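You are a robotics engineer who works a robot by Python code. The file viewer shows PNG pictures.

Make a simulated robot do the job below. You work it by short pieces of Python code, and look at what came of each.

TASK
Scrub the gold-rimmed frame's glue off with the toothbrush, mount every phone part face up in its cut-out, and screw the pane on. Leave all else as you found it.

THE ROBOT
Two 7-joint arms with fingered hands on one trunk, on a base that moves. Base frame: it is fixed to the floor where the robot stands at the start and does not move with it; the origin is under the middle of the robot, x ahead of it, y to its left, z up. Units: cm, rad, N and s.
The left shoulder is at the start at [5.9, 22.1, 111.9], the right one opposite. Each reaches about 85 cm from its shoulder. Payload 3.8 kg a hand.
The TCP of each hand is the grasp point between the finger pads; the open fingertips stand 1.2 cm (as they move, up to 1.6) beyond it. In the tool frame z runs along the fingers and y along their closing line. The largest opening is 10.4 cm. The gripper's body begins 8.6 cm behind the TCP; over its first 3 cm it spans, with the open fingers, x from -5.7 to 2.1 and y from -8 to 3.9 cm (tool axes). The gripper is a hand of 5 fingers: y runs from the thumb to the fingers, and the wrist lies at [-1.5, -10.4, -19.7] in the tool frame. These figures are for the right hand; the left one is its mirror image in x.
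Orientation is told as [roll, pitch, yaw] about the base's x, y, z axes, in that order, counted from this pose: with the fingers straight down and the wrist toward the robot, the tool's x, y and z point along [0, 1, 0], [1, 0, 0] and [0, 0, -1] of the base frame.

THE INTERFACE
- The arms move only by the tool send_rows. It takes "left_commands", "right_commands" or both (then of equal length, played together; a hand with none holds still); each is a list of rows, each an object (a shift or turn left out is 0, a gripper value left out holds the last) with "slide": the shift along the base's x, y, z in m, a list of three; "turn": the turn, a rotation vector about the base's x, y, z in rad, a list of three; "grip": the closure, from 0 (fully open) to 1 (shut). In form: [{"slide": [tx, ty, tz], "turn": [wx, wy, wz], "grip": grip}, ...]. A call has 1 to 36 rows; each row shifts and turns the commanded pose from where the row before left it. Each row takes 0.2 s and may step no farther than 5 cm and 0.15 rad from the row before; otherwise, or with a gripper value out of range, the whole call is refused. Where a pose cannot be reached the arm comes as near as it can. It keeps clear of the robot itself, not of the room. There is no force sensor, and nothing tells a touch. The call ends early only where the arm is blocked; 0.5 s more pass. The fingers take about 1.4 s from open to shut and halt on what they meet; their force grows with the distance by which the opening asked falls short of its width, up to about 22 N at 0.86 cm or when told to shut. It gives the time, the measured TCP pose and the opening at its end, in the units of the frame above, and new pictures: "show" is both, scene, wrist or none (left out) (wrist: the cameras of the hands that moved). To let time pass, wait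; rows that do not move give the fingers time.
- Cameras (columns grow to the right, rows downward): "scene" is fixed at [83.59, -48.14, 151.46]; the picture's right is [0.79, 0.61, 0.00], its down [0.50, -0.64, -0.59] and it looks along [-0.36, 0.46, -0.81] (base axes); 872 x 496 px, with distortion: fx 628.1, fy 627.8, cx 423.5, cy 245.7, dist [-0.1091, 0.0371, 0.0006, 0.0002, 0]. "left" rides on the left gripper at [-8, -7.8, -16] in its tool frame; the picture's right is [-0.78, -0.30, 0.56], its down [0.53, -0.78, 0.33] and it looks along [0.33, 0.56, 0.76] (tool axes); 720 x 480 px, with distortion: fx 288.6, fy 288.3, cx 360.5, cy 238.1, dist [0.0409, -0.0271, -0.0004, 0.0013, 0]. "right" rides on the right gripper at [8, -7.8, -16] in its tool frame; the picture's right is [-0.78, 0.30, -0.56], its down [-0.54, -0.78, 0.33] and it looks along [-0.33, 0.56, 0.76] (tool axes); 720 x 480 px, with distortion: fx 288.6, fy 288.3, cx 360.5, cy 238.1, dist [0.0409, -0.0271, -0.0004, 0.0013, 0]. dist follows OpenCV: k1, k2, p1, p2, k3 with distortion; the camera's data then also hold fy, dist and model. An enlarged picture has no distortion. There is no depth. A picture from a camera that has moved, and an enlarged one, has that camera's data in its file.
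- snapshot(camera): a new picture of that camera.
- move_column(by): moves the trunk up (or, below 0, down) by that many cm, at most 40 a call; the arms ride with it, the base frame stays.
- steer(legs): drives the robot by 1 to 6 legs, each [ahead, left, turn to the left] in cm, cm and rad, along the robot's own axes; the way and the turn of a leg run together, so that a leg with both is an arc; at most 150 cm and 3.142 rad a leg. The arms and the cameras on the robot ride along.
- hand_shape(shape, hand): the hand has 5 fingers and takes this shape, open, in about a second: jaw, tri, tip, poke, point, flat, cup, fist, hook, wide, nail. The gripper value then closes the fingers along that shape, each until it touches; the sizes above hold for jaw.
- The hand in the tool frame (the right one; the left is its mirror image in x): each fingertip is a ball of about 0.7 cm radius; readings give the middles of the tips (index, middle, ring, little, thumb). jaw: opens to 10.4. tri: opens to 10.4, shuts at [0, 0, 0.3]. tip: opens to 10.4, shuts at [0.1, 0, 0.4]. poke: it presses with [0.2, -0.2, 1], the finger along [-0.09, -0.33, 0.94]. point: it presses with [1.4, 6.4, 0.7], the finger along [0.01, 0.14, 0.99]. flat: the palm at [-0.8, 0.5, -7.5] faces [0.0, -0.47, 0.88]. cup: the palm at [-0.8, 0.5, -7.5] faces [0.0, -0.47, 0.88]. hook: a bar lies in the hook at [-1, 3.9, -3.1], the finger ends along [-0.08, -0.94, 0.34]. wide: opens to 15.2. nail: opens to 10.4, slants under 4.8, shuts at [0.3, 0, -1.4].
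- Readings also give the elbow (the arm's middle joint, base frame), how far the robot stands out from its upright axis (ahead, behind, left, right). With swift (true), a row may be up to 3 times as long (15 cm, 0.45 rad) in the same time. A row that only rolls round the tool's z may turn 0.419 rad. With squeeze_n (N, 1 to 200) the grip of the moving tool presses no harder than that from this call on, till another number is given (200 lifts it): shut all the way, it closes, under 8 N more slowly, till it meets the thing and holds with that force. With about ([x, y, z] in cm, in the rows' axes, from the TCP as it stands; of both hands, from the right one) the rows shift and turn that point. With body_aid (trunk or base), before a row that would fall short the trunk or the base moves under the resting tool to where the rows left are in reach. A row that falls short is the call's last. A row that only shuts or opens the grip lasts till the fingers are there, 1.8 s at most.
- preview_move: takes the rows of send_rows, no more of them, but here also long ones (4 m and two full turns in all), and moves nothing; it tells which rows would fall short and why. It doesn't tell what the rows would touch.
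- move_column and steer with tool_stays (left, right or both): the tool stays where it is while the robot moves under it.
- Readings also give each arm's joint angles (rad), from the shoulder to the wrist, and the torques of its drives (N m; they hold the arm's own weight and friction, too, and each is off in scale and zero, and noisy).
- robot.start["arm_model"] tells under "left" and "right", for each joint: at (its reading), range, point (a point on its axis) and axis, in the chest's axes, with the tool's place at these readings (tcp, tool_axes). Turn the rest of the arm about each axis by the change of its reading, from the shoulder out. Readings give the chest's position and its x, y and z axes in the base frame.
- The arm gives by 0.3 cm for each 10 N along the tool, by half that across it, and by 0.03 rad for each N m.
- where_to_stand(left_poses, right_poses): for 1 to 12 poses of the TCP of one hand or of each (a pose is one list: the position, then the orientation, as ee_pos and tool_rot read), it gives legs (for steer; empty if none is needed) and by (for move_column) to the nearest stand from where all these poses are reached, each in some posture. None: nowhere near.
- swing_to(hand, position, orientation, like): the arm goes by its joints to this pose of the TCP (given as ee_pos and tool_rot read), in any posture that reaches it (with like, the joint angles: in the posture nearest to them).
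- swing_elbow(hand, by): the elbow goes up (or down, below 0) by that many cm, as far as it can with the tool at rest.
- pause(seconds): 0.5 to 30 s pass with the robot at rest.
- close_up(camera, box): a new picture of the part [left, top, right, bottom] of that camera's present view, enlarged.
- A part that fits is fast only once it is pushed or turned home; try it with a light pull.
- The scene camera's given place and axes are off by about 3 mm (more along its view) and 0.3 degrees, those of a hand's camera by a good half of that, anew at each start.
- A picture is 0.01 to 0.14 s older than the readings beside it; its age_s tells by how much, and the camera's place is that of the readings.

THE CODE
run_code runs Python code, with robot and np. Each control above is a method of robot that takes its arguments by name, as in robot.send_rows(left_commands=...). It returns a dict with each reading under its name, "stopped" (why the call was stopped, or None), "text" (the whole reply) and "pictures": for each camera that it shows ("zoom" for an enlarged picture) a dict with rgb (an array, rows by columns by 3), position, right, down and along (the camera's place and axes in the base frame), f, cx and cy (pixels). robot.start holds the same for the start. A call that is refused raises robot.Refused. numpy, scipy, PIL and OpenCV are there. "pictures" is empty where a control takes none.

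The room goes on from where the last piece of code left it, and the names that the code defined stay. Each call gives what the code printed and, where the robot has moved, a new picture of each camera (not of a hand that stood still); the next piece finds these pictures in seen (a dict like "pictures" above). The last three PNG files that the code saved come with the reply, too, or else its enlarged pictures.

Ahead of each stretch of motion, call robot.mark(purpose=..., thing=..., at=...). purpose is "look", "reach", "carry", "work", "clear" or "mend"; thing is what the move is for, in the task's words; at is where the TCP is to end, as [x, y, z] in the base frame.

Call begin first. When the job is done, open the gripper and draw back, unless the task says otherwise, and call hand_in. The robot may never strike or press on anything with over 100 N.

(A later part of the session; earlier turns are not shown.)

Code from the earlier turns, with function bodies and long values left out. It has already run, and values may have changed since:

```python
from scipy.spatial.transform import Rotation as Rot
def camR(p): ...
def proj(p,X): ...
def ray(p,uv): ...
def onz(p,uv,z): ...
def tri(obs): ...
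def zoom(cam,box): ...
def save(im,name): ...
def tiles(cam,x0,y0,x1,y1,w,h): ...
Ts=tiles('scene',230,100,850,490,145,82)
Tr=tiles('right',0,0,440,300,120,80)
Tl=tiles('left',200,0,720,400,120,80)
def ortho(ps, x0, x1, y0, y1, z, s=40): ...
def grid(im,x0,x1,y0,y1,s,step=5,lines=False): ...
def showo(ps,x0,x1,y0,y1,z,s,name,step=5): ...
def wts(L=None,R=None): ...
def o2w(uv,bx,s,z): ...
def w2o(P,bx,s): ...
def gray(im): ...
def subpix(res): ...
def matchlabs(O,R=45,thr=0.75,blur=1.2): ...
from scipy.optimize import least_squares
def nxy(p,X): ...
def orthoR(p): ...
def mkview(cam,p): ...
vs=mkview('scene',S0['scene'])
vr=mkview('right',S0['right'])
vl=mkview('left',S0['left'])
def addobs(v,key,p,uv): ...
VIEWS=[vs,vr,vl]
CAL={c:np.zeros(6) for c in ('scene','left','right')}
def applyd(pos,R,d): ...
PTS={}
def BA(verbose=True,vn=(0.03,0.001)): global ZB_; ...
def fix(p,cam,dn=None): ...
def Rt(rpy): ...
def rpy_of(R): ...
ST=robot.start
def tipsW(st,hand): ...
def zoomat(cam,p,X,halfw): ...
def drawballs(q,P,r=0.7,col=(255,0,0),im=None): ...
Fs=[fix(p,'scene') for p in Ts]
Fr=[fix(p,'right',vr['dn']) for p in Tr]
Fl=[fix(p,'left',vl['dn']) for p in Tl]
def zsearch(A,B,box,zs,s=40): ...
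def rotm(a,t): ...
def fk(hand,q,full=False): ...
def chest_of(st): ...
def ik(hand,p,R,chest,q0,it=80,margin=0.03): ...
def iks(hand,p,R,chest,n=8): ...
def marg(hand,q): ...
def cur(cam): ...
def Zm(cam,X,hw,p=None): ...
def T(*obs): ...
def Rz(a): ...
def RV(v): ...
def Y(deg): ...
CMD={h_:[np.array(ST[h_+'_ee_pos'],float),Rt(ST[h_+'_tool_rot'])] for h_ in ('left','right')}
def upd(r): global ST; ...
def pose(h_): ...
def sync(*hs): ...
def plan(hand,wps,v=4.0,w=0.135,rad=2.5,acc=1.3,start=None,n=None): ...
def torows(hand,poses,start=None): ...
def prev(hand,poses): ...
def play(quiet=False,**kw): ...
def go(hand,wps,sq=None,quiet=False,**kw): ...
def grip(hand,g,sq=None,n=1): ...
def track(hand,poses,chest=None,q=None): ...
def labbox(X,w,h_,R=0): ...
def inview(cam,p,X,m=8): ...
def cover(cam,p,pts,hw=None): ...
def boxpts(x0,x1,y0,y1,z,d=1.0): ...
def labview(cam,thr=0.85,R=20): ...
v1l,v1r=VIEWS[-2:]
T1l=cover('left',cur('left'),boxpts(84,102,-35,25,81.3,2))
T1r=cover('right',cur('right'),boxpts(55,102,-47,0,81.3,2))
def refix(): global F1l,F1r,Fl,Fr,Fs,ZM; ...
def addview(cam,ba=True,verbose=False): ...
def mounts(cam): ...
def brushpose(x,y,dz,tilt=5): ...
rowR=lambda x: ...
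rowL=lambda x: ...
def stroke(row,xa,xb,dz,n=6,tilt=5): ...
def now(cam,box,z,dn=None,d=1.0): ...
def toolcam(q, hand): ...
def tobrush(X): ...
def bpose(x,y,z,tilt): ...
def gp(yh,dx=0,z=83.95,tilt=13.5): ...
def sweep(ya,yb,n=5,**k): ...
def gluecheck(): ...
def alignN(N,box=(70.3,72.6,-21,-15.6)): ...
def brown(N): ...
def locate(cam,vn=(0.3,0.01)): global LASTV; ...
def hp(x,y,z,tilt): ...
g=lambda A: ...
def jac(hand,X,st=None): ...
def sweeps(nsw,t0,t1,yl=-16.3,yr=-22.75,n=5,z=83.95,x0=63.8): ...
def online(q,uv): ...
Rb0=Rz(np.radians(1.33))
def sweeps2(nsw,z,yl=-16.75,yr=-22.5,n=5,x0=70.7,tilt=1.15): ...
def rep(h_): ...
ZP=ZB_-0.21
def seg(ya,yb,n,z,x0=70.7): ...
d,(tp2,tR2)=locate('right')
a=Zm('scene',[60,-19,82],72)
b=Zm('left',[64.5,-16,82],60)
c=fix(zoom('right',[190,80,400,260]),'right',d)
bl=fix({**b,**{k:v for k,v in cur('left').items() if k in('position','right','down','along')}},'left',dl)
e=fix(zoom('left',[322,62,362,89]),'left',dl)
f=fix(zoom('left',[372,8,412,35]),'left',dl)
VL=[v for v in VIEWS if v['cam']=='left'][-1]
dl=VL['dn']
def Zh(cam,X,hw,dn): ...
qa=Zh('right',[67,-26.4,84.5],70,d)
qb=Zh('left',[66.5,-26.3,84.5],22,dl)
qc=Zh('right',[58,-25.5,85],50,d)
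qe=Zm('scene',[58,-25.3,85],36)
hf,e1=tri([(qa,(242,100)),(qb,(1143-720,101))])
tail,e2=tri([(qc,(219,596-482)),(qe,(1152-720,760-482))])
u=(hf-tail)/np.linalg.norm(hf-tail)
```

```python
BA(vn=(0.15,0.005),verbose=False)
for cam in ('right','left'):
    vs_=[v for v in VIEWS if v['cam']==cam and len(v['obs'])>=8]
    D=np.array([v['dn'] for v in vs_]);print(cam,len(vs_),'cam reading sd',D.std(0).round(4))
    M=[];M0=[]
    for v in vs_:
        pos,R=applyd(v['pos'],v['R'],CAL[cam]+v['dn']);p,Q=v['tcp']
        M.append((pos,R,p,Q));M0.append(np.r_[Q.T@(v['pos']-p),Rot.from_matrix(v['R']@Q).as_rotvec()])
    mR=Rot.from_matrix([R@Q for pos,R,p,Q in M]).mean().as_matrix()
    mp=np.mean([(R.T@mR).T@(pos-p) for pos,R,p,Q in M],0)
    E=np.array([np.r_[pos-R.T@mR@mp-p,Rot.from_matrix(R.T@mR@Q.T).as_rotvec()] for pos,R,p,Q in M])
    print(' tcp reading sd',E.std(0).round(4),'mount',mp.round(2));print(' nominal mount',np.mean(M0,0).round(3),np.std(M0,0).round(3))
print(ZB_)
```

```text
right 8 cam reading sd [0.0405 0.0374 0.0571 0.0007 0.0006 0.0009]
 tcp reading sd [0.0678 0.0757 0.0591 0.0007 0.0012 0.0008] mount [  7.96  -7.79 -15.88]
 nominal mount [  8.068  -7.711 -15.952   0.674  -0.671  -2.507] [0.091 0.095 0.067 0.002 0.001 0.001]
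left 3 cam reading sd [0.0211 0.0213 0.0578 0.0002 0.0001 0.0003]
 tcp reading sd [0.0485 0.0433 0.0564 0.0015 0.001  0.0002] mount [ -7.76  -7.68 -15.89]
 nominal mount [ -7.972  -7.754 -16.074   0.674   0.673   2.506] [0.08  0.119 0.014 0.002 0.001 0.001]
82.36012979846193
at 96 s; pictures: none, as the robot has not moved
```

```python
M0={'right':(np.array([8.03,-7.75,-15.98]),RV([0.6735,-0.6715,-2.5067])),'left':(np.array([-8.01,-7.76,-16.02]),RV([0.6735,0.6715,2.5067]))}
def fuse(v):
    if v.get('fused'): return v
    p,Q=v['tcp'];mp,mR=M0[v['cam']];pos2=p+Q@mp;R2=mR@Q.T
    v['raw']=(v['pos'].copy(),v['R'].copy())
    v['pos']=(v['pos']+pos2)/2;v['R']=Rot.from_matrix([v['R'],R2]).mean().as_matrix();v['fused']=True;return v
for v in VIEWS:
    if v['cam']!='scene': fuse(v)
VN=(0.045,0.0008)
BA(vn=VN)
def vpose(v): return applyd(v['pos'],v['R'],CAL[v['cam']]+v.get('dn',0))
def fv(p,v):
    q=dict(p);pos,R=vpose(v);q['position']=pos;q['right'],q['down'],q['along']=R;return q
def vtcp(v):
    pos,R=applyd(v['pos'],v['R'],CAL[v['cam']]+v['dn']);mp,mR=M0[v['cam']]
    mp2,mR2=applyd(mp,mR,CAL[v['cam']]);Q=R.T@mR2;return pos-Q@mp2,Q
def refix():
    global Fs,Fr,Fl,F1l,F1r,ZM,ZP
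    Fs=[fv(p,vs) for p in Ts];Fr=[fv(p,vr) for p in Tr];Fl=[fv(p,vl) for p in Tl]
    F1l=[fv(p,v1l) for p in T1l];F1r=[fv(p,v1r) for p in T1r];ZM=ZB_-1.27;ZP=ZB_-0.21
refix()
CUR={'scene':vs,'left':VL,'right':[v for v in VIEWS if v['cam']=='right'][-1]}
def loc(cam,keep=True):
    v=labview(cam);v['tcp']=pose(cam);fuse(v);v['dn']=np.zeros(6);ks=list(v['obs'])
    if len(ks)>=2:
        P=np.array([PTS[k] for k in ks]);O=np.array([v['obs'][k] for k in ks])
        def res(d):
            pos,R=applyd(v['pos'],v['R'],CAL[cam]+d);c=(P-pos)@R.T
            return np.r_[((c[:,:2]/c[:,2:]-O)*c[:,2:]/0.012).ravel(),d/np.repeat(VN,3)]
        v['dn']=least_squares(res,np.zeros(6),loss='soft_l1',f_scale=2).x
        if keep and len(ks)>=6: VIEWS.append(v)
    CUR[cam]=v;p,Q=vtcp(v);print(' ',cam,'tcp',p.round(2),'vs cmd',(p-CMD[cam][0]).round(2),'dn',v['dn'].round(3));return p,Q
def ZZ(cam,X,hw):
    p=cur(cam);return fv(zoomat(cam,p,X,hw),CUR[cam])
def NOW(cam,box,z,d=1.0):
    p=cur(cam);return [fv(q,CUR[cam]) for q in cover(cam,p,boxpts(*box,z,d))]
tp2,tR2=vtcp(CUR['right']);P=tp2+np.array(ST['right_fingertips'])@tR2.T;print(tp2)
qa2=ZZ('right',tp2,45);qb2=ZZ('left',tp2,14)
save(np.hstack([drawballs(qa2,P[[0,1,4]]),drawballs(qb2,P[[0,1]])]),'z.png')
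```

```text
scene [-0.3391 -0.502  -0.1986  0.0029 -0.0057 -0.0029] +- [0.0856 0.0857 0.1018 0.0007 0.001  0.0008]
left [ 4.700e-03  1.471e-01  2.965e-01 -3.700e-03  1.000e-04  1.300e-03] +- [0.0643 0.0497 0.0737 0.0008 0.0008 0.0009]
right [-0.0824  0.2243  0.1341 -0.0022 -0.001  -0.0022] +- [0.052  0.052  0.0705 0.0006 0.0005 0.0008]
zb 82.20259418373637 0.09367281639915175 rms 0.392694578375884
{'cFR': [82.76, -12.35, 82.2], 'cNR': [55.74, -13.1, 82.2], 'pFR': [81.53, -11.18, 83.08], 'pNR': [56.9, -11.87, 83.09], 'sFR': [81.52, -11.17, 84.2], 'sNR': [56.89, -11.87, 84.2]}
[ 68.98459828 -26.55314192  84.67282441]
at 96 s; pictures: z.png
```

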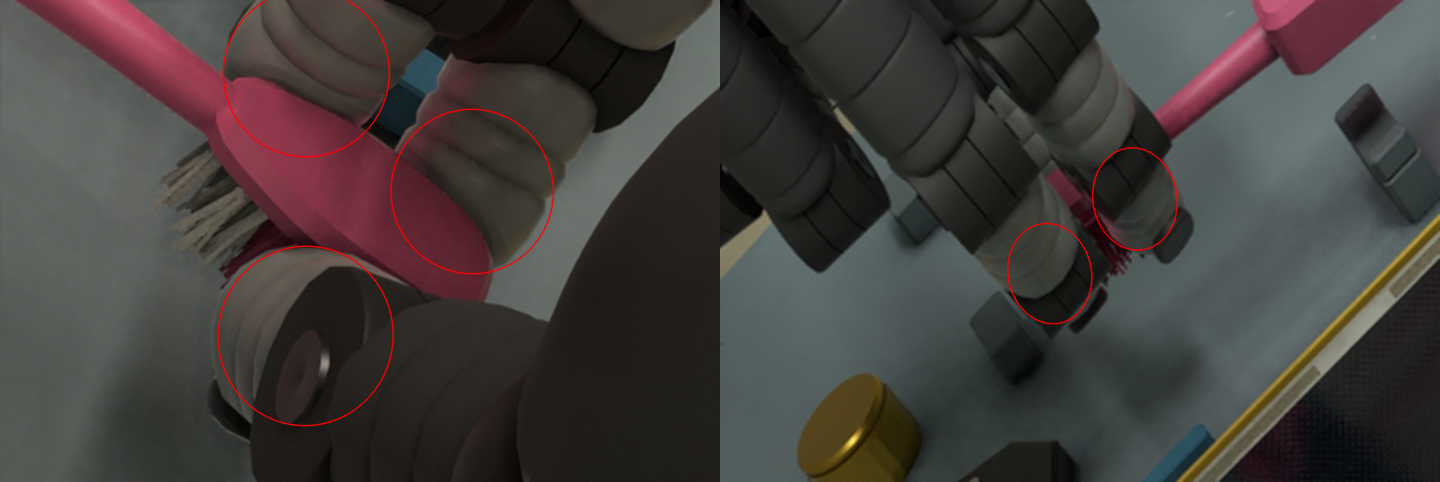

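```python
qa,qc=fv(qa,CUR['right']),fv(qc,CUR['right']);qb=fv(qb,CUR['left']);qe=fv(qe,vs)
hf,e1=tri([(qa,(242,100)),(qb,(1143-720,101))]);tail,e2=tri([(qc,(219,596-482)),(qe,(1152-720,760-482))]);print(hf,e1,tail,e2)
tail0=np.array([56.92,-26.80,82.85])
def restpose(hf,tail,roll,tp,tR):
    u=(hf-tail)/np.linalg.norm(hf-tail)
    Rb=Rz(np.arctan2(u[1],u[0]))@RV([0,-np.arcsin(u[2]),0])@RV([np.radians(roll),0,0]);dR=Rb0@Rb.T
    return tail0+dR@(tp-tail),dR@tR
prest,Rrest=restpose(hf,tail,-6,tp2,tR2);print(prest,np.degrees(rpy_of(Rrest)))
robot.mark(purpose='mend',thing='toothbrush',at=prest.tolist())
off=CMD['right'][0]-tp2
go('right',[(prest+off+[0,0,1.3],Rrest,1,1),(prest+off+[0,0,0.12],Rrest,1,0.5)],rad=0.5)
grip('right',0.77)
go('right',[([68.95,-26.5,83.1],Y(91.3),0.77,0.6)])
tp2,tR2=loc('right')
N=NOW('right',(56,72,-29,-24),83)
save(np.hstack([grid(ortho(F_,55,73,-30,-23,82.7,50),55,73,-30,-23,50,1) for F_ in (Fs,N)]),'o2.png')
```

```text
[ 64.70701102 -26.17176381  84.81120025] [0.03263809809019458, 0.0326380980902234] [ 56.68982177 -25.21172989  84.25093406] [0.0028601392362263235, 0.002860139236227804]
[ 69.27920737 -26.33830979  82.43078336] [ 3.23374111 -6.72185161 99.42185185]
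right t 97.2 pos [ 69.25 -26.28  82.49] err [-0.04  0.01 -0.29] [0.005 0.007 0.002] open 0.86 q [ 1.08  0.71 -0.68  1.09  1.72 -1.72 -1.5 ] elb [41.15, -39.78, 99.34] tau [16.97, 1.97, 8.41, 3.88, 0.89, 0.0, 0.04]
right t 98.7 pos [ 69.21 -26.47  82.5 ] err [-0.08 -0.18 -0.28] [ 0.001  0.005 -0.001] open 2.22 q [ 1.08  0.71 -0.68  1.09  1.72 -1.72 -1.5 ] elb [40.9, -39.72, 99.44] tau [16.58, 1.91, 7.57, 3.86, 1.23, -0.28, 0.07]
tips [[0.9, 1.85, 0.43], [-0.85, 1.66, 0.3], [-2.48, -0.77, -5.63], [-3.59, -0.7, -6.34], [0.03, -1.99, 0.27]]
right t 100.0 pos [ 68.76 -26.68  82.87] err [-0.19 -0.18 -0.23] [0.004 0.003 0.002] open 2.33 q [ 1.    0.84 -0.69  1.34  1.68 -1.55 -1.31] elb [38.49, -42.55, 99.64] tau [15.45, 2.4, 9.56, 2.96, 0.95, 0.53, -0.07]
right 14 labels, mean off [0.098 0.049 0.   ] sd [0.006 0.028 0.   ]
  right tcp [ 68.85 -26.63  82.83] vs cmd [-0.1  -0.13 -0.27] dn [-0.009 -0.002  0.017 -0.001 -0.    -0.   ]
at 100 s; pictures: scene, right, o2.png
```

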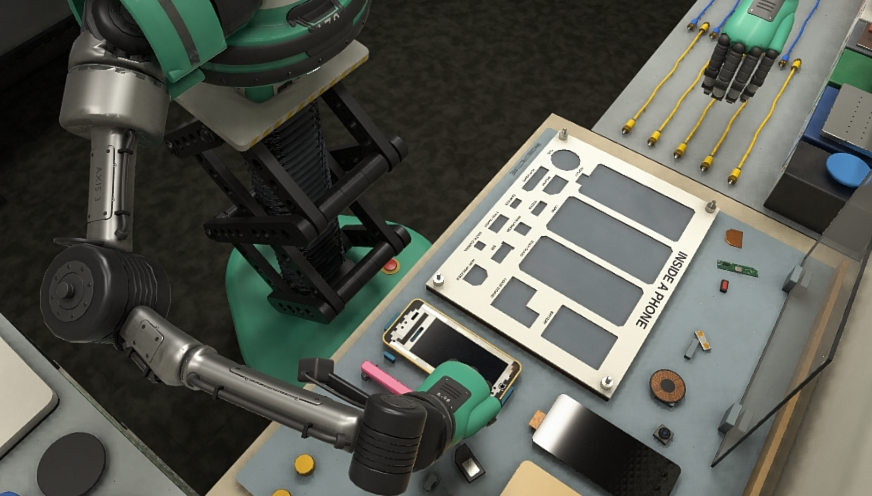

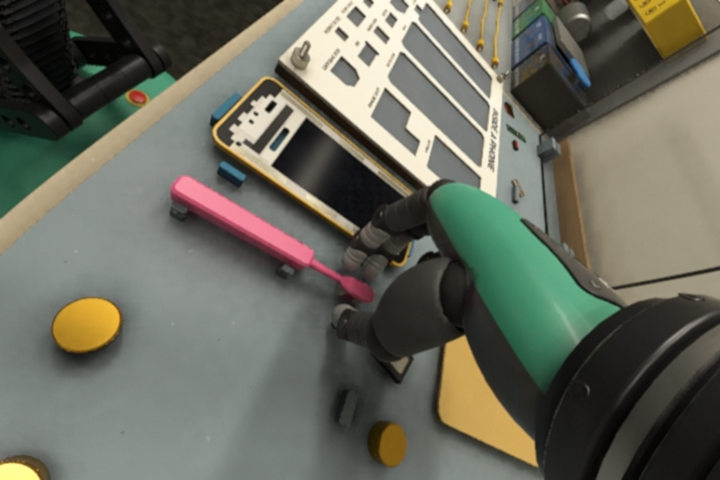

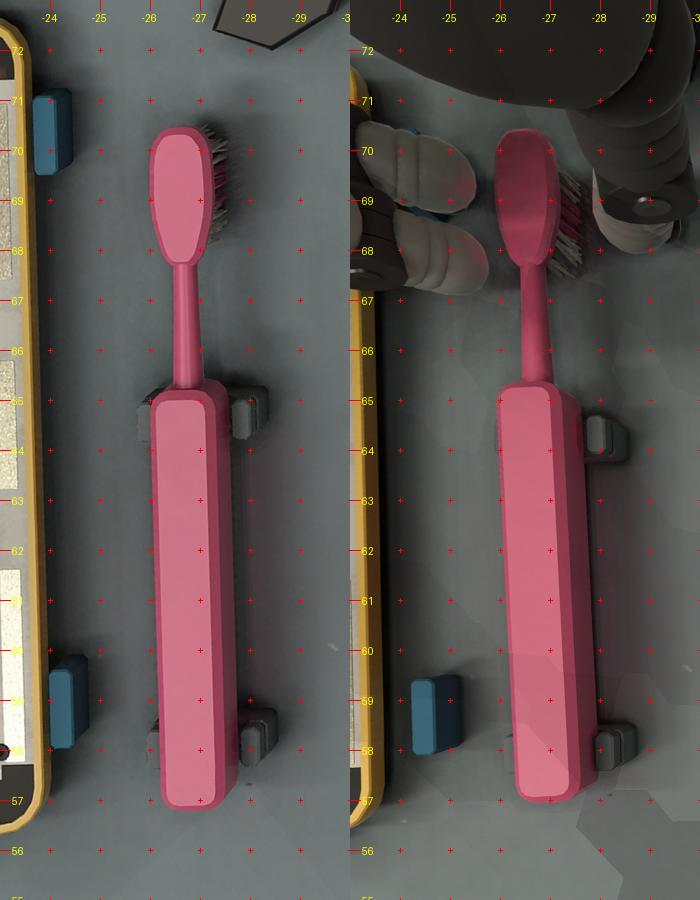

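```python
go('right',[(CMD['right'][0]+[0.45,0.15,0.02],None,0.77,0.5)])
grip('right',1.0,n=2)
tg,tgR=loc('right');BRcmd=(CMD['right'][0].copy(),CMD['right'][1].copy())
qs=ZZ('scene',[71,-16.8,82.4],30);ql=ZZ('left',[71,-17.8,82.4],16)
save(np.hstack([qs['rgb'][:482],ql['rgb']]),'z.png')
save(zoom('right',[260,220,420,340])['rgb'],'z2.png')
```

```text
right t 100.9 pos [ 69.28 -26.33  82.81] err [-0.12  0.02 -0.31] [0.004 0.003 0.002] open 2.32 q [ 1.01  0.83 -0.7   1.32  1.67 -1.55 -1.31] elb [38.4, -42.44, 99.52] tau [16.17, 2.45, 9.57, 3.45, 0.87, 0.26, 0.08]
right t 102.6 pos [ 69.28 -26.34  82.78] err [-0.12  0.01 -0.34] [0.004 0.003 0.002] open 0.38 q [ 1.01  0.82 -0.7   1.32  1.67 -1.55 -1.31] elb [38.8, -42.35, 99.68] tau [16.47, 2.98, 9.59, 3.27, 0.8, 0.3, -0.03]
tips [[0.74, 0.93, 0.43], [-0.84, 1.03, 0.44], [-2.53, -0.67, -6.15], [-3.59, -0.69, -6.73], [-0.03, -1.17, 0.3]]
right 13 labels, mean off [-0.037  0.259  0.   ] sd [0.042 0.05  0.   ]
  right tcp [ 69.3  -26.47  82.84] vs cmd [-0.1  -0.12 -0.28] dn [-0.037  0.066 -0.052 -0.001  0.     0.   ]
at 103 s; pictures: scene, right, z.png, z2.png
```

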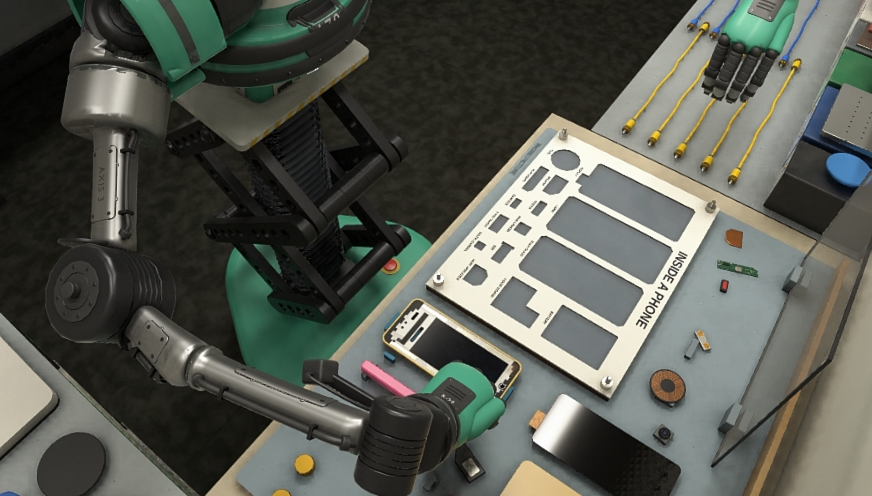

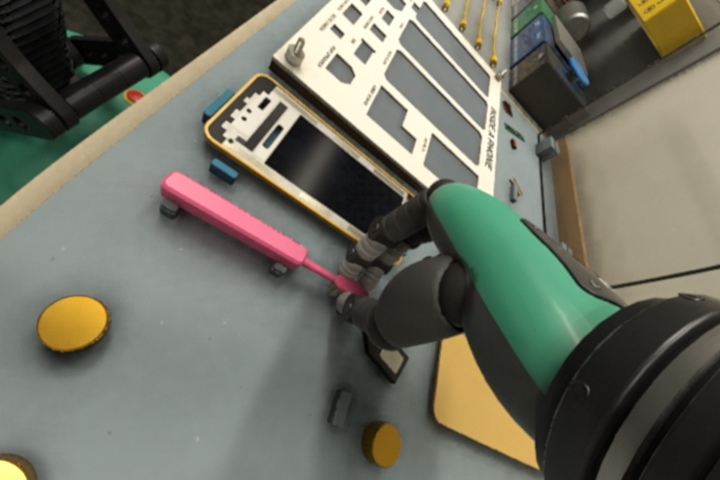

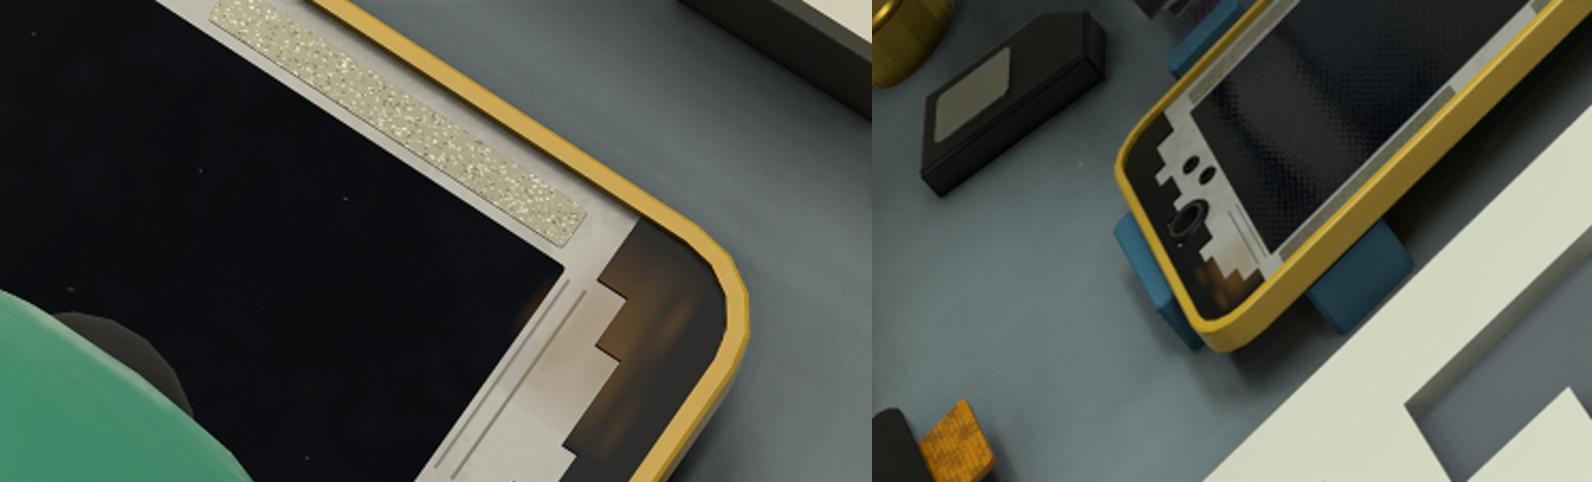

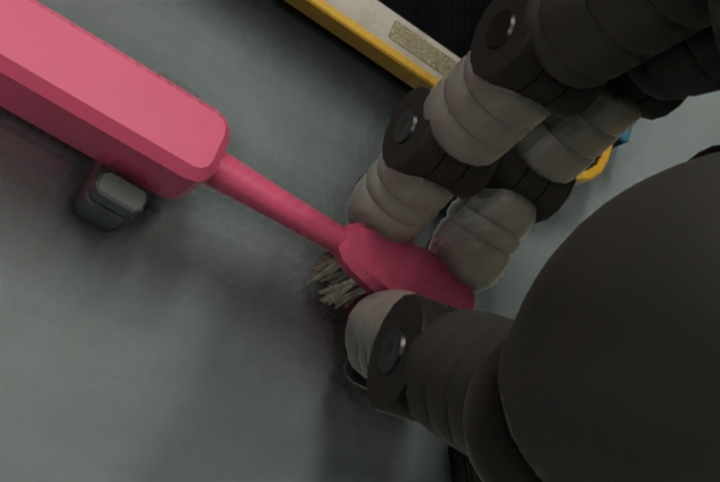

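```python
FLc,e=tri([(qs,(564,267)),(ql,(1271-872,254))]);print(FLc,e)
print('step',tri([(qs,(598,280)),(ql,(1258-872,281))]))
print('rim inner',onz(qs,[(640,216),(725,300),(700,375),(630,478)],FLc[2]+0.03).round(2))
robot.mark(purpose='carry',thing='toothbrush',at=[70.8,-17.8,84.6])
p0=CMD['right'][0]
Rs_=Rz(np.radians(1.3))@RV([np.radians(3.5),0,0])@RV([0,0.015,0])@Y(90)
go('right',[(p0+[0,0,2.2],None,1,0.7),([70.8,-18.0,85.3],Rs_,1,2),([70.8,-18.0,84.7],None,1,1)],rad=1)
tp2,tR2=loc('right');print(ST['right_fingertips'])
qa=ZZ('right',tp2+[-2,0,0],70);qb=ZZ('left',tp2+[-2.5,0,0],24);qc=ZZ('right',[59.5,-18.2,84.7],50);qe=ZZ('scene',[59.5,-18.2,84.7],36)
save(np.vstack([np.hstack([qa['rgb'],qb['rgb']]),np.hstack([qc['rgb'],qe['rgb'][:482,:720]])]),'z.png')
```

```text
[ 70.78997683 -16.00430699  82.22989491] [0.022495665546766817, 0.022495665546749196]
step (array([ 71.12884597, -15.87810243,  82.13811366]), [0.042719985729646116, 0.04271998572964261])
rim inner [[ 71.06 -15.23  82.26]
 [ 72.04 -15.44  82.26]
 [ 72.25 -16.13  82.26]
 [ 72.3  -17.26  82.26]]
right t 105.1 pos [ 70.65 -17.94  84.32] err [-0.15  0.06 -0.38] [0.006 0.003 0.003] open 0.47 q [ 1.06  0.67 -0.72  1.32  1.64 -1.53 -1.18] elb [41.45, -38.76, 98.46] tau [17.59, 1.68, 9.38, 3.55, 0.91, 0.4, 0.0]
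right 17 labels, mean off [-0.085  0.135  0.   ] sd [0.035 0.042 0.   ]
  right tcp [ 70.74 -17.99  84.42] vs cmd [-0.06  0.01 -0.28] dn [ 0.069  0.055  0.001 -0.    -0.     0.   ]
[[0.33, 0.9, 0.5], [-1.0, 0.53, 0.06], [-2.46, -0.42, -6.44], [-3.68, -0.6, -7.08], [0.4, -0.97, 0.21]]
at 105 s; pictures: scene, right, z.png
```

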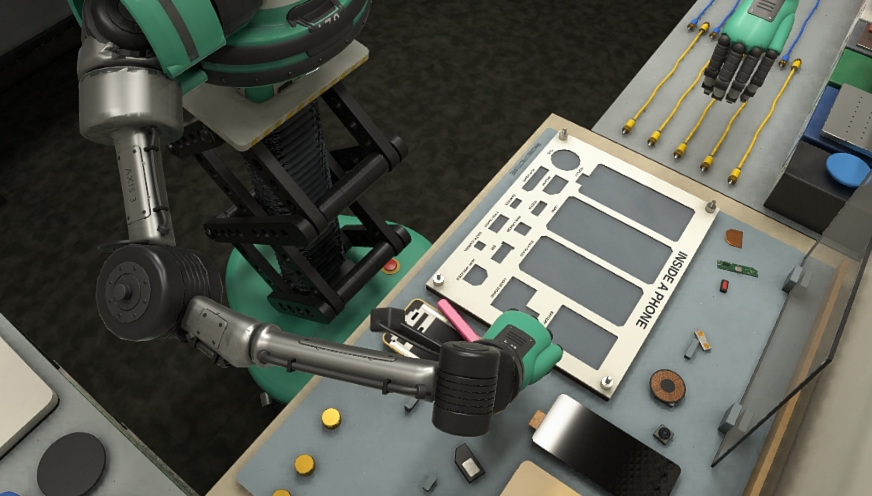

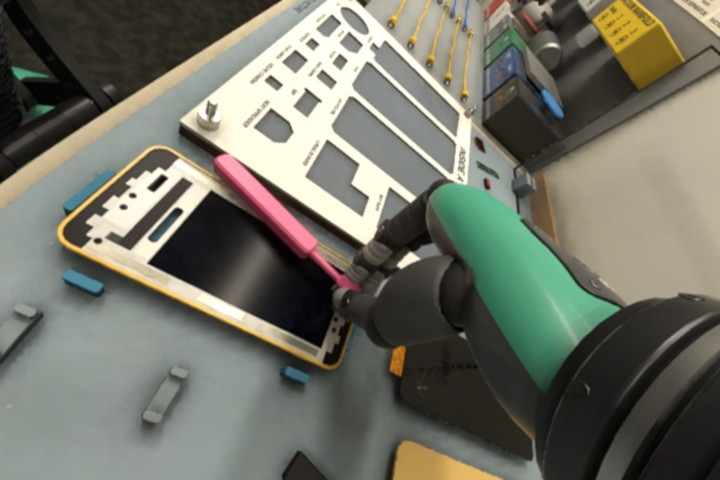

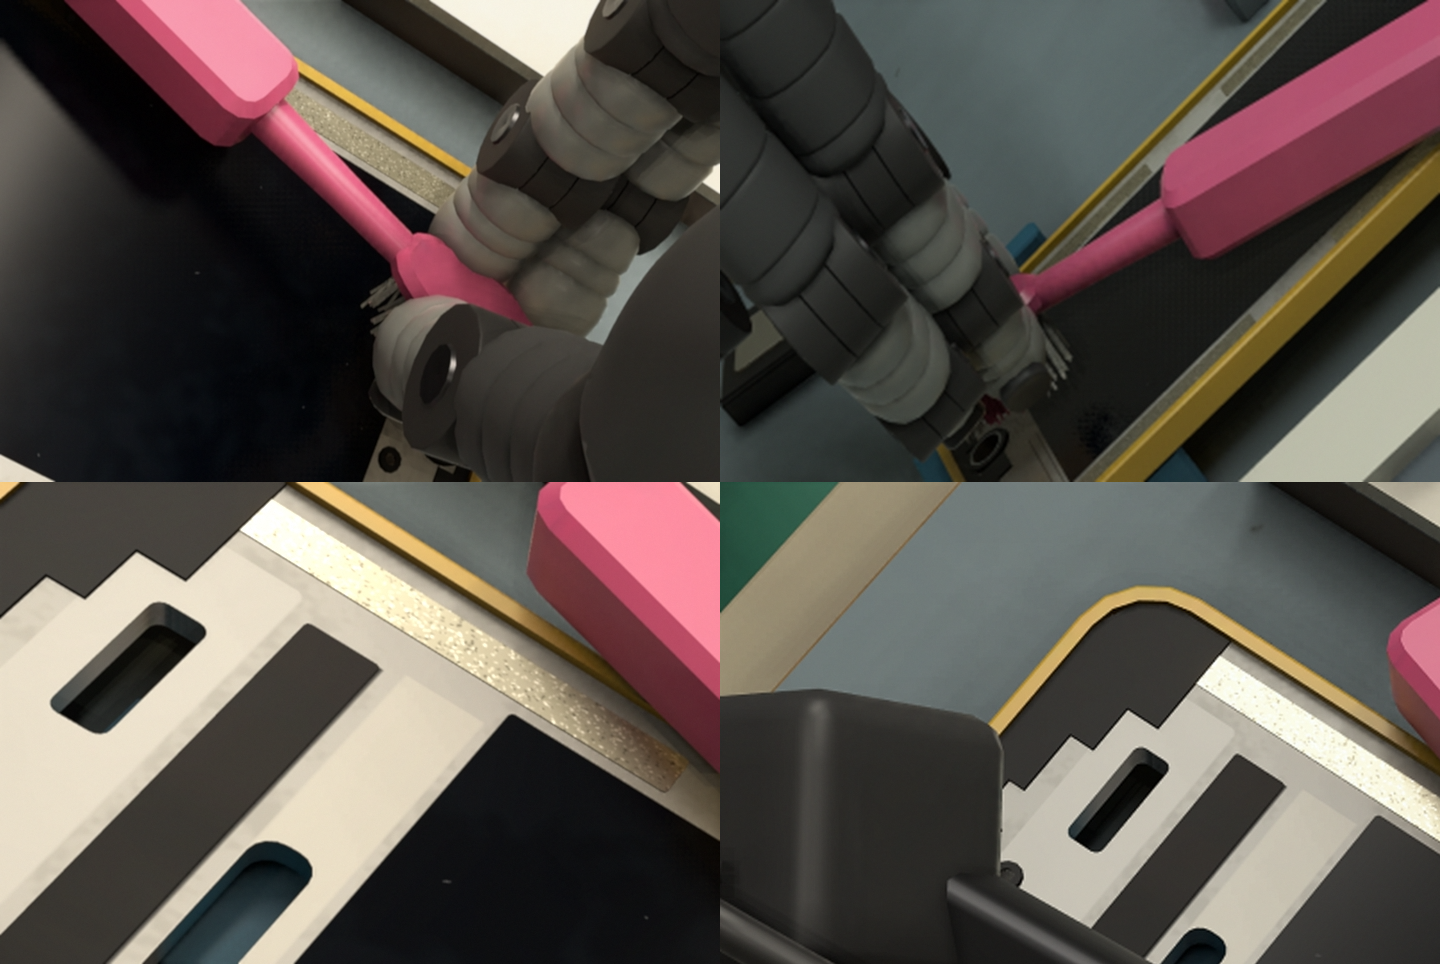

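```python
hf,e1=tri([(qa,(272,88)),(qb,(1172-720,172))]);print(hf,e1)
qc=ZZ('right',[60,-14.7,84.7],40);qe=ZZ('scene',[60,-14.7,84.7],30)
save(np.hstack([qc['rgb'],qe['rgb'][:482]]),'z.png')
```

```text
[ 66.88807625 -16.96983833  84.15121702] [0.07320188883991802, 0.07320188883992075]
at 105 s; pictures: z.png
```

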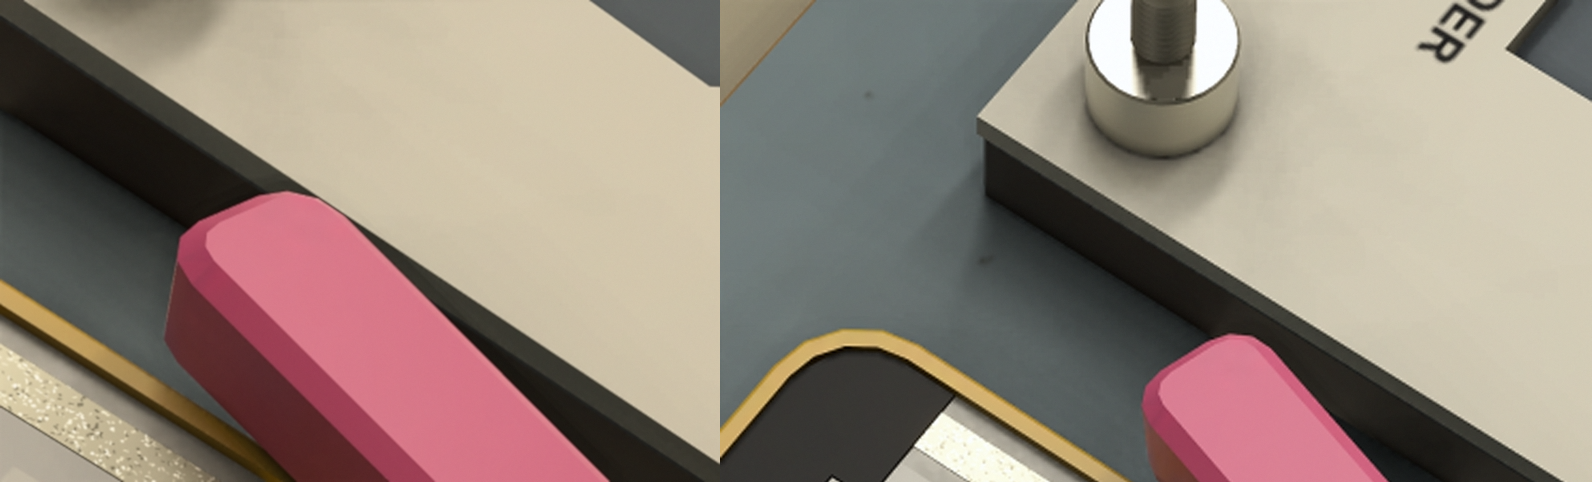

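```python
def fitpose(pts,lines,p0,R0_,prior=None):
    def res(x):
        R=RV(x[3:])@R0_;p=p0+x[:3];r=[]
        for q,uv,X in pts:
            W=p+R@np.array(X,float);sc=np.linalg.norm(W-q['position'])/q['f'];r+=list((proj(q,W)[0]-uv)*sc)
        for q,uv,A,B in lines:
            W=p+np.array([A,B],float)@R.T;a_,b_=proj(q,W);t=(b_-a_)/np.linalg.norm(b_-a_);sc=np.linalg.norm(W.mean(0)-q['position'])/q['f']
            r.append((t[0]*(uv[1]-a_[1])-t[1]*(uv[0]-a_[0]))*sc)
        if prior is not None: r+=list(x*prior)
        return np.array(r)
    s_=least_squares(res,np.zeros(6));return p0+s_.x[:3],RV(s_.x[3:])@R0_,s_.fun
L_=lambda y,z:([0,y,z],[8,y,z])
bp,bR,r_=fitpose([(qc,(238,212),(0,0,0)),(qe,(1188-720,361),(0,0,0)),(qa,(272,88),(8.1,0,0)),(qb,(1172-720,172),(8.1,0,0)),(qa,(413,252),(10.75,0,-.3))],
 [(qc,(214,258))+L_(-.49,0),(qc,(440,482))+L_(-.49,0),(qc,(172,352))+L_(-.64,-1.06),(qc,(300,482))+L_(-.64,-1.06),(qa,(70,0))+L_(-.64,-1.06),(qa,(200,135))+L_(-.64,-1.06),(qb,(1205-720,258))+L_(.64,-1.06),(qb,(1420-720,135))+L_(.64,-1.06)],np.array([59,-14.7,84.5]),Rz(-.27))
print(bp.round(2),np.degrees(Rot.from_matrix(bR).as_euler('xyz')).round(1),r_.round(2))
BRI=np.array([[12.2,0,-1.63],[13.3,.55,-1.63],[13.3,-.55,-1.63],[11.1,.55,-1.63],[11.1,-.55,-1.63]])
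print((bp+BRI@bR.T).round(2),tp2+np.array(ST['right_fingertips'])[[0,1,4]]@tR2.T)
```

```text
[ 59.26 -14.48  83.45] [  5.6  -5.1 -18.2] [ 0.02 -0.04  0.08 -0.07 -0.03 -0.01 -0.14  0.05 -0.06 -0.11 -0.06 -0.08
 -0.    0.   -0.05 -0.01  0.   -0.01]
[[ 70.99 -18.16  82.93]
 [ 72.2  -17.98  83.08]
 [ 71.87 -19.02  82.97]
 [ 70.12 -17.29  82.88]
 [ 69.79 -18.34  82.78]] [[ 70.38134172 -17.07267002  83.98524764]
 [ 71.72884982 -17.43578231  84.37482614]
 [ 70.36423715 -18.95898737  84.15082027]]
at 105 s; pictures: none, as the robot has not moved
```

```python
Rwant=Rz(np.radians(1.0))@RV([np.radians(3.5),0,0])
Rh=Rwant@bR.T@tR2;padT=tR2.T@(bp+bR@BRI[0]-tp2);print(np.degrees(rpy_of(Rh)),padT)
OFF=np.array([0.06,-0.01,0.28])
def cp(y,dz,x=70.78):
    return (np.array([x-(y+16)*0.02,y,82.22+(y+16)*0.06+dz])-Rh@padT+OFF,Rh,1.)
def cseg(ya,yb,n,dz): return [cp(y,dz) for y in ya+(yb-ya)*(1-np.cos(np.pi*np.arange(1,n+1)/n))/2]
ps=plan('right',[cp(-18.2,0.7)+(1,),cp(-18.2,-0.15)+(0.4,)],rad=0.3)
ps+=cseg(-18.2,-15.95,3,-0.15)
for k in range(3): ps+=cseg(-15.95,-19.6,4,-0.15)+cseg(-19.6,-15.95,4,-0.15)
ps+=cseg(-15.95,-19.6,4,-0.15)
print(len(ps),prev('right',ps))
robot.mark(purpose='work',thing="frame's glue",at=ps[-1][0].tolist())
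play(right=ps)
tp2,tR2=loc('right');print(ST['right_fingertips'])
ql=ZZ('left',[70,-17.8,82.4],20);save(ql['rgb'],'z.png')
```

```text
[  6.60956398  -3.54180164 110.1443445 ] [-0.27321497 -0.26679729  1.47047555]
39 every row is in reach
right t 113.6 pos [ 70.7  -19.25  83.94] err [-0.06  0.23  0.3 ] [0.006 0.001 0.004] open 0.2 q [ 1.24  0.5  -0.82  0.94  1.65 -1.82 -1.53] elb [45.79, -34.26, 100.97] tau [13.9, 2.26, 4.33, 2.08, -0.57, -0.39, -0.04]
right 15 labels, mean off [-0.13   0.175  0.   ] sd [0.01 0.02 0.  ]
  right tcp [ 70.7  -19.24  83.95] vs cmd [-0.06  0.24  0.31] dn [ 0.005  0.073 -0.03  -0.     0.001  0.   ]
[[0.59, -0.39, 0.1], [-1.26, 1.25, 0.5], [-2.46, -0.42, -6.44], [-3.68, -0.6, -7.08], [-0.24, 0.46, -0.32]]
at 114 s; pictures: scene, right, z.png
```

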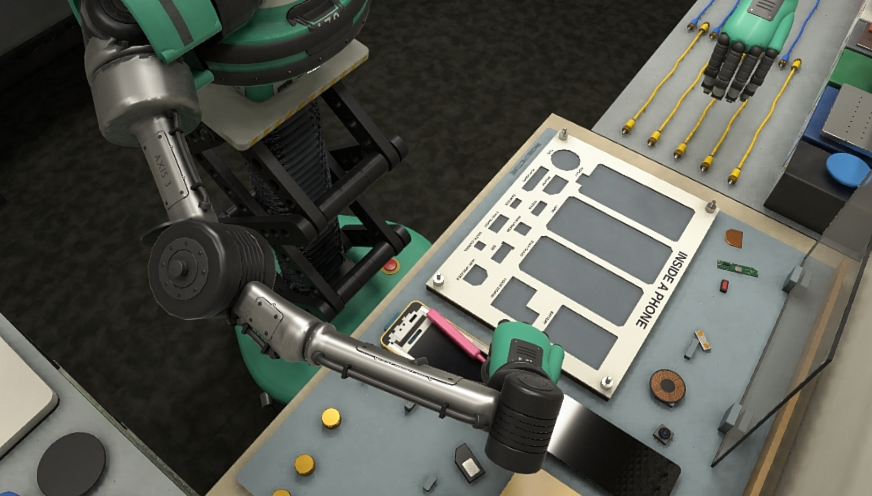

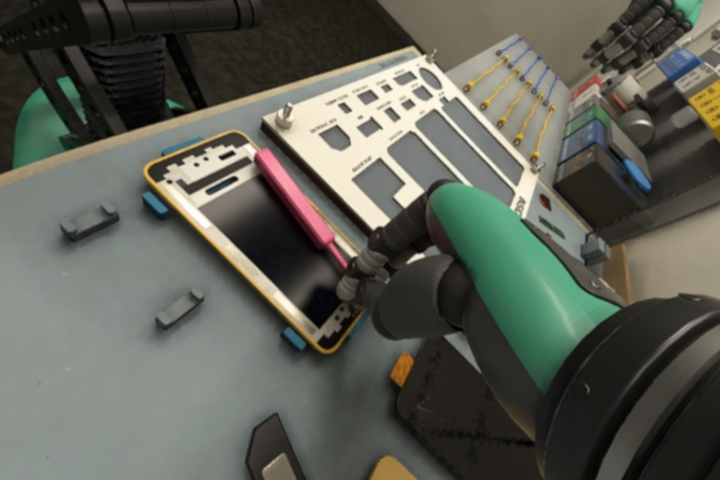

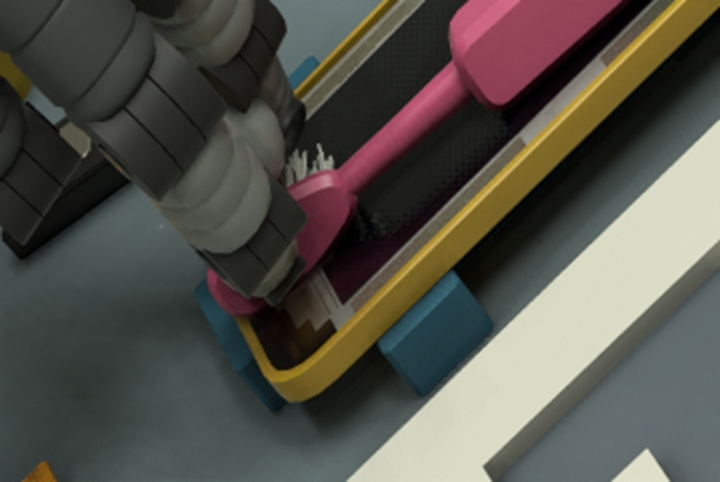

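```python
robot.mark(purpose='mend',thing='toothbrush',at=[66,-18,88])
p0=CMD['right'][0]
go('right',[(p0+[0,0,2.0],None,1,1),([65,-18,89],Y(91.3),0.7,2)],rad=1)
tp2,tR2=loc('right');print(ST['right_fingertips'])
qa=ZZ('right',[64,-17.5,82.6],100);qb=ZZ('left',[65,-17,82.6],60);qs=ZZ('scene',[69,-18,82.6],72)
save(qa['rgb'],'z.png');save(qb['rgb'],'z2.png');save(qs['rgb'],'o2.png')
```

```text
right t 115.6 pos [ 65.14 -17.9   88.79] err [ 0.14  0.1  -0.21] [ 0.002  0.005 -0.003] open 3.17 q [ 1.02  0.84 -0.7   1.68  1.67 -1.52 -0.96] elb [38.48, -42.64, 99.53] tau [14.92, 2.25, 10.56, 3.03, 0.83, 0.72, -0.04]
right 14 labels, mean off [0.08  0.152 0.   ] sd [0.008 0.037 0.   ]
  right tcp [ 65.03 -17.87  88.73] vs cmd [ 0.03  0.13 -0.27] dn [-0.091 -0.023 -0.001  0.    -0.001 -0.   ]
[[0.9, 2.31, 0.4], [-0.86, 2.3, 0.38], [-2.47, -0.67, -5.54], [-3.65, -0.83, -6.21], [0.03, -2.45, 0.31]]
at 116 s; pictures: scene, right, z.png, z2.png, o2.png
```

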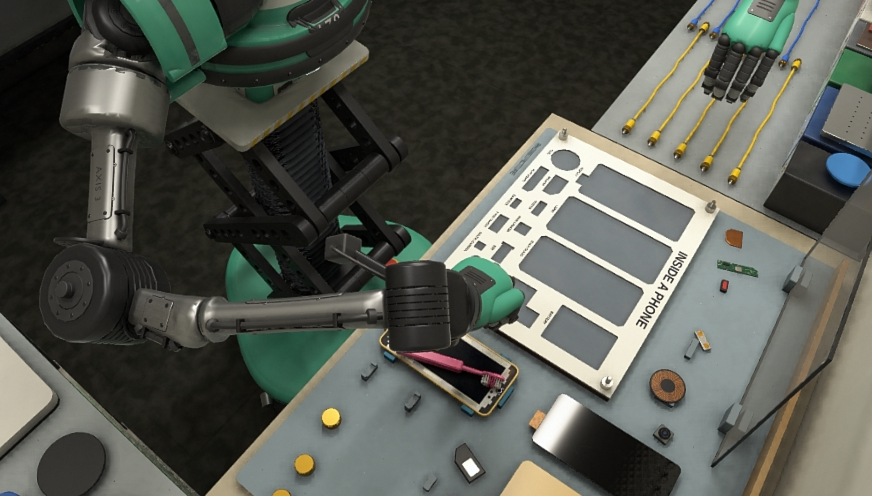

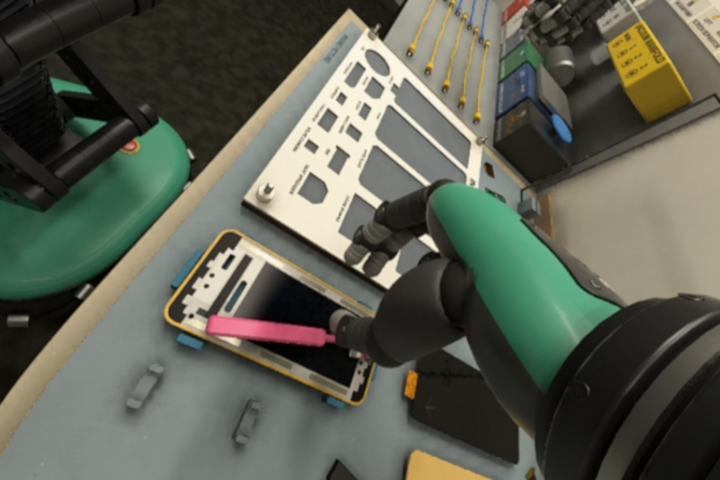

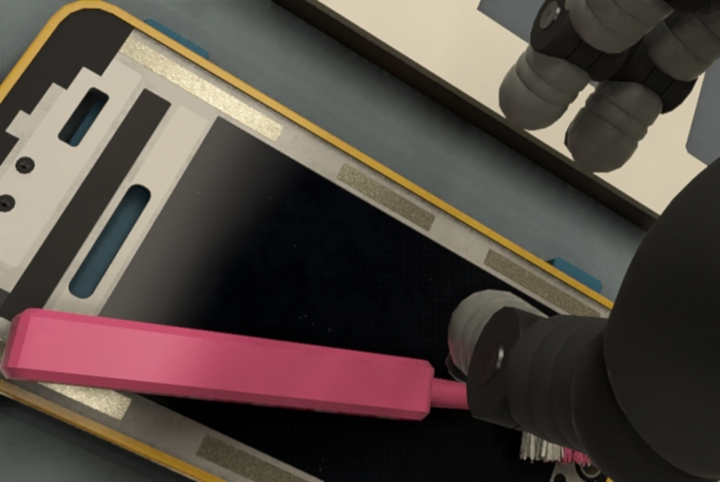

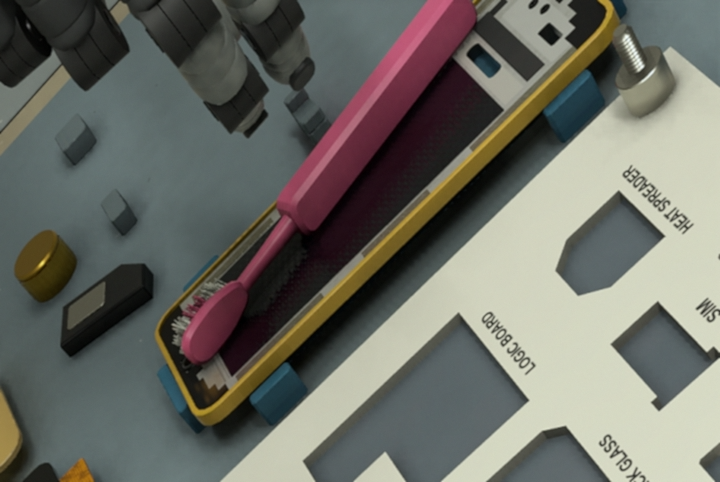

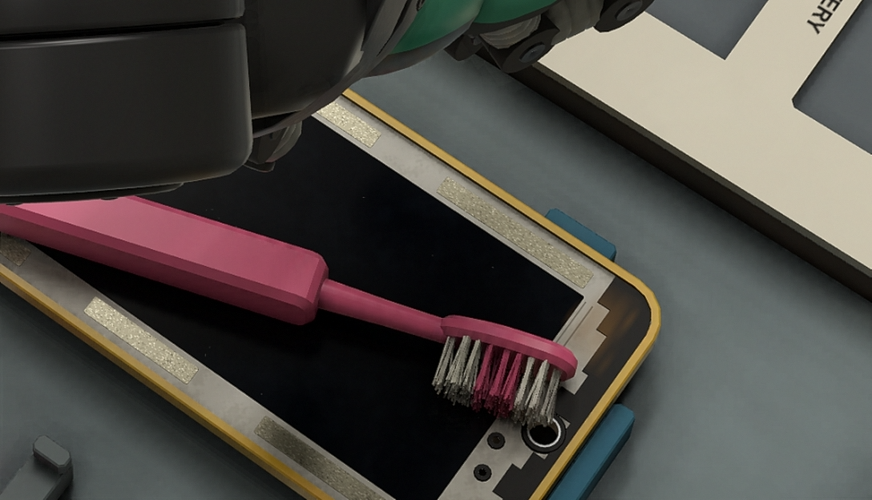

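```python
g=lambda A,p=0.45:(255*(A/255.)**p)
save(np.vstack([np.hstack([g(b['rgb']),g(e_:=ZZ('left',[66,-16,81.5],40)['rgb'])]),np.hstack([g(qc['rgb'])*0,g(f['rgb'])])]),'z.png')
save(np.hstack([g(grid(ortho(F_,55,62,-24,-15,81.4,90),55,62,-24,-15,90,1)) for F_ in (Fs,F1r)]),'z2.png')
```

```text
at 116 s; pictures: z.png, z2.png
```

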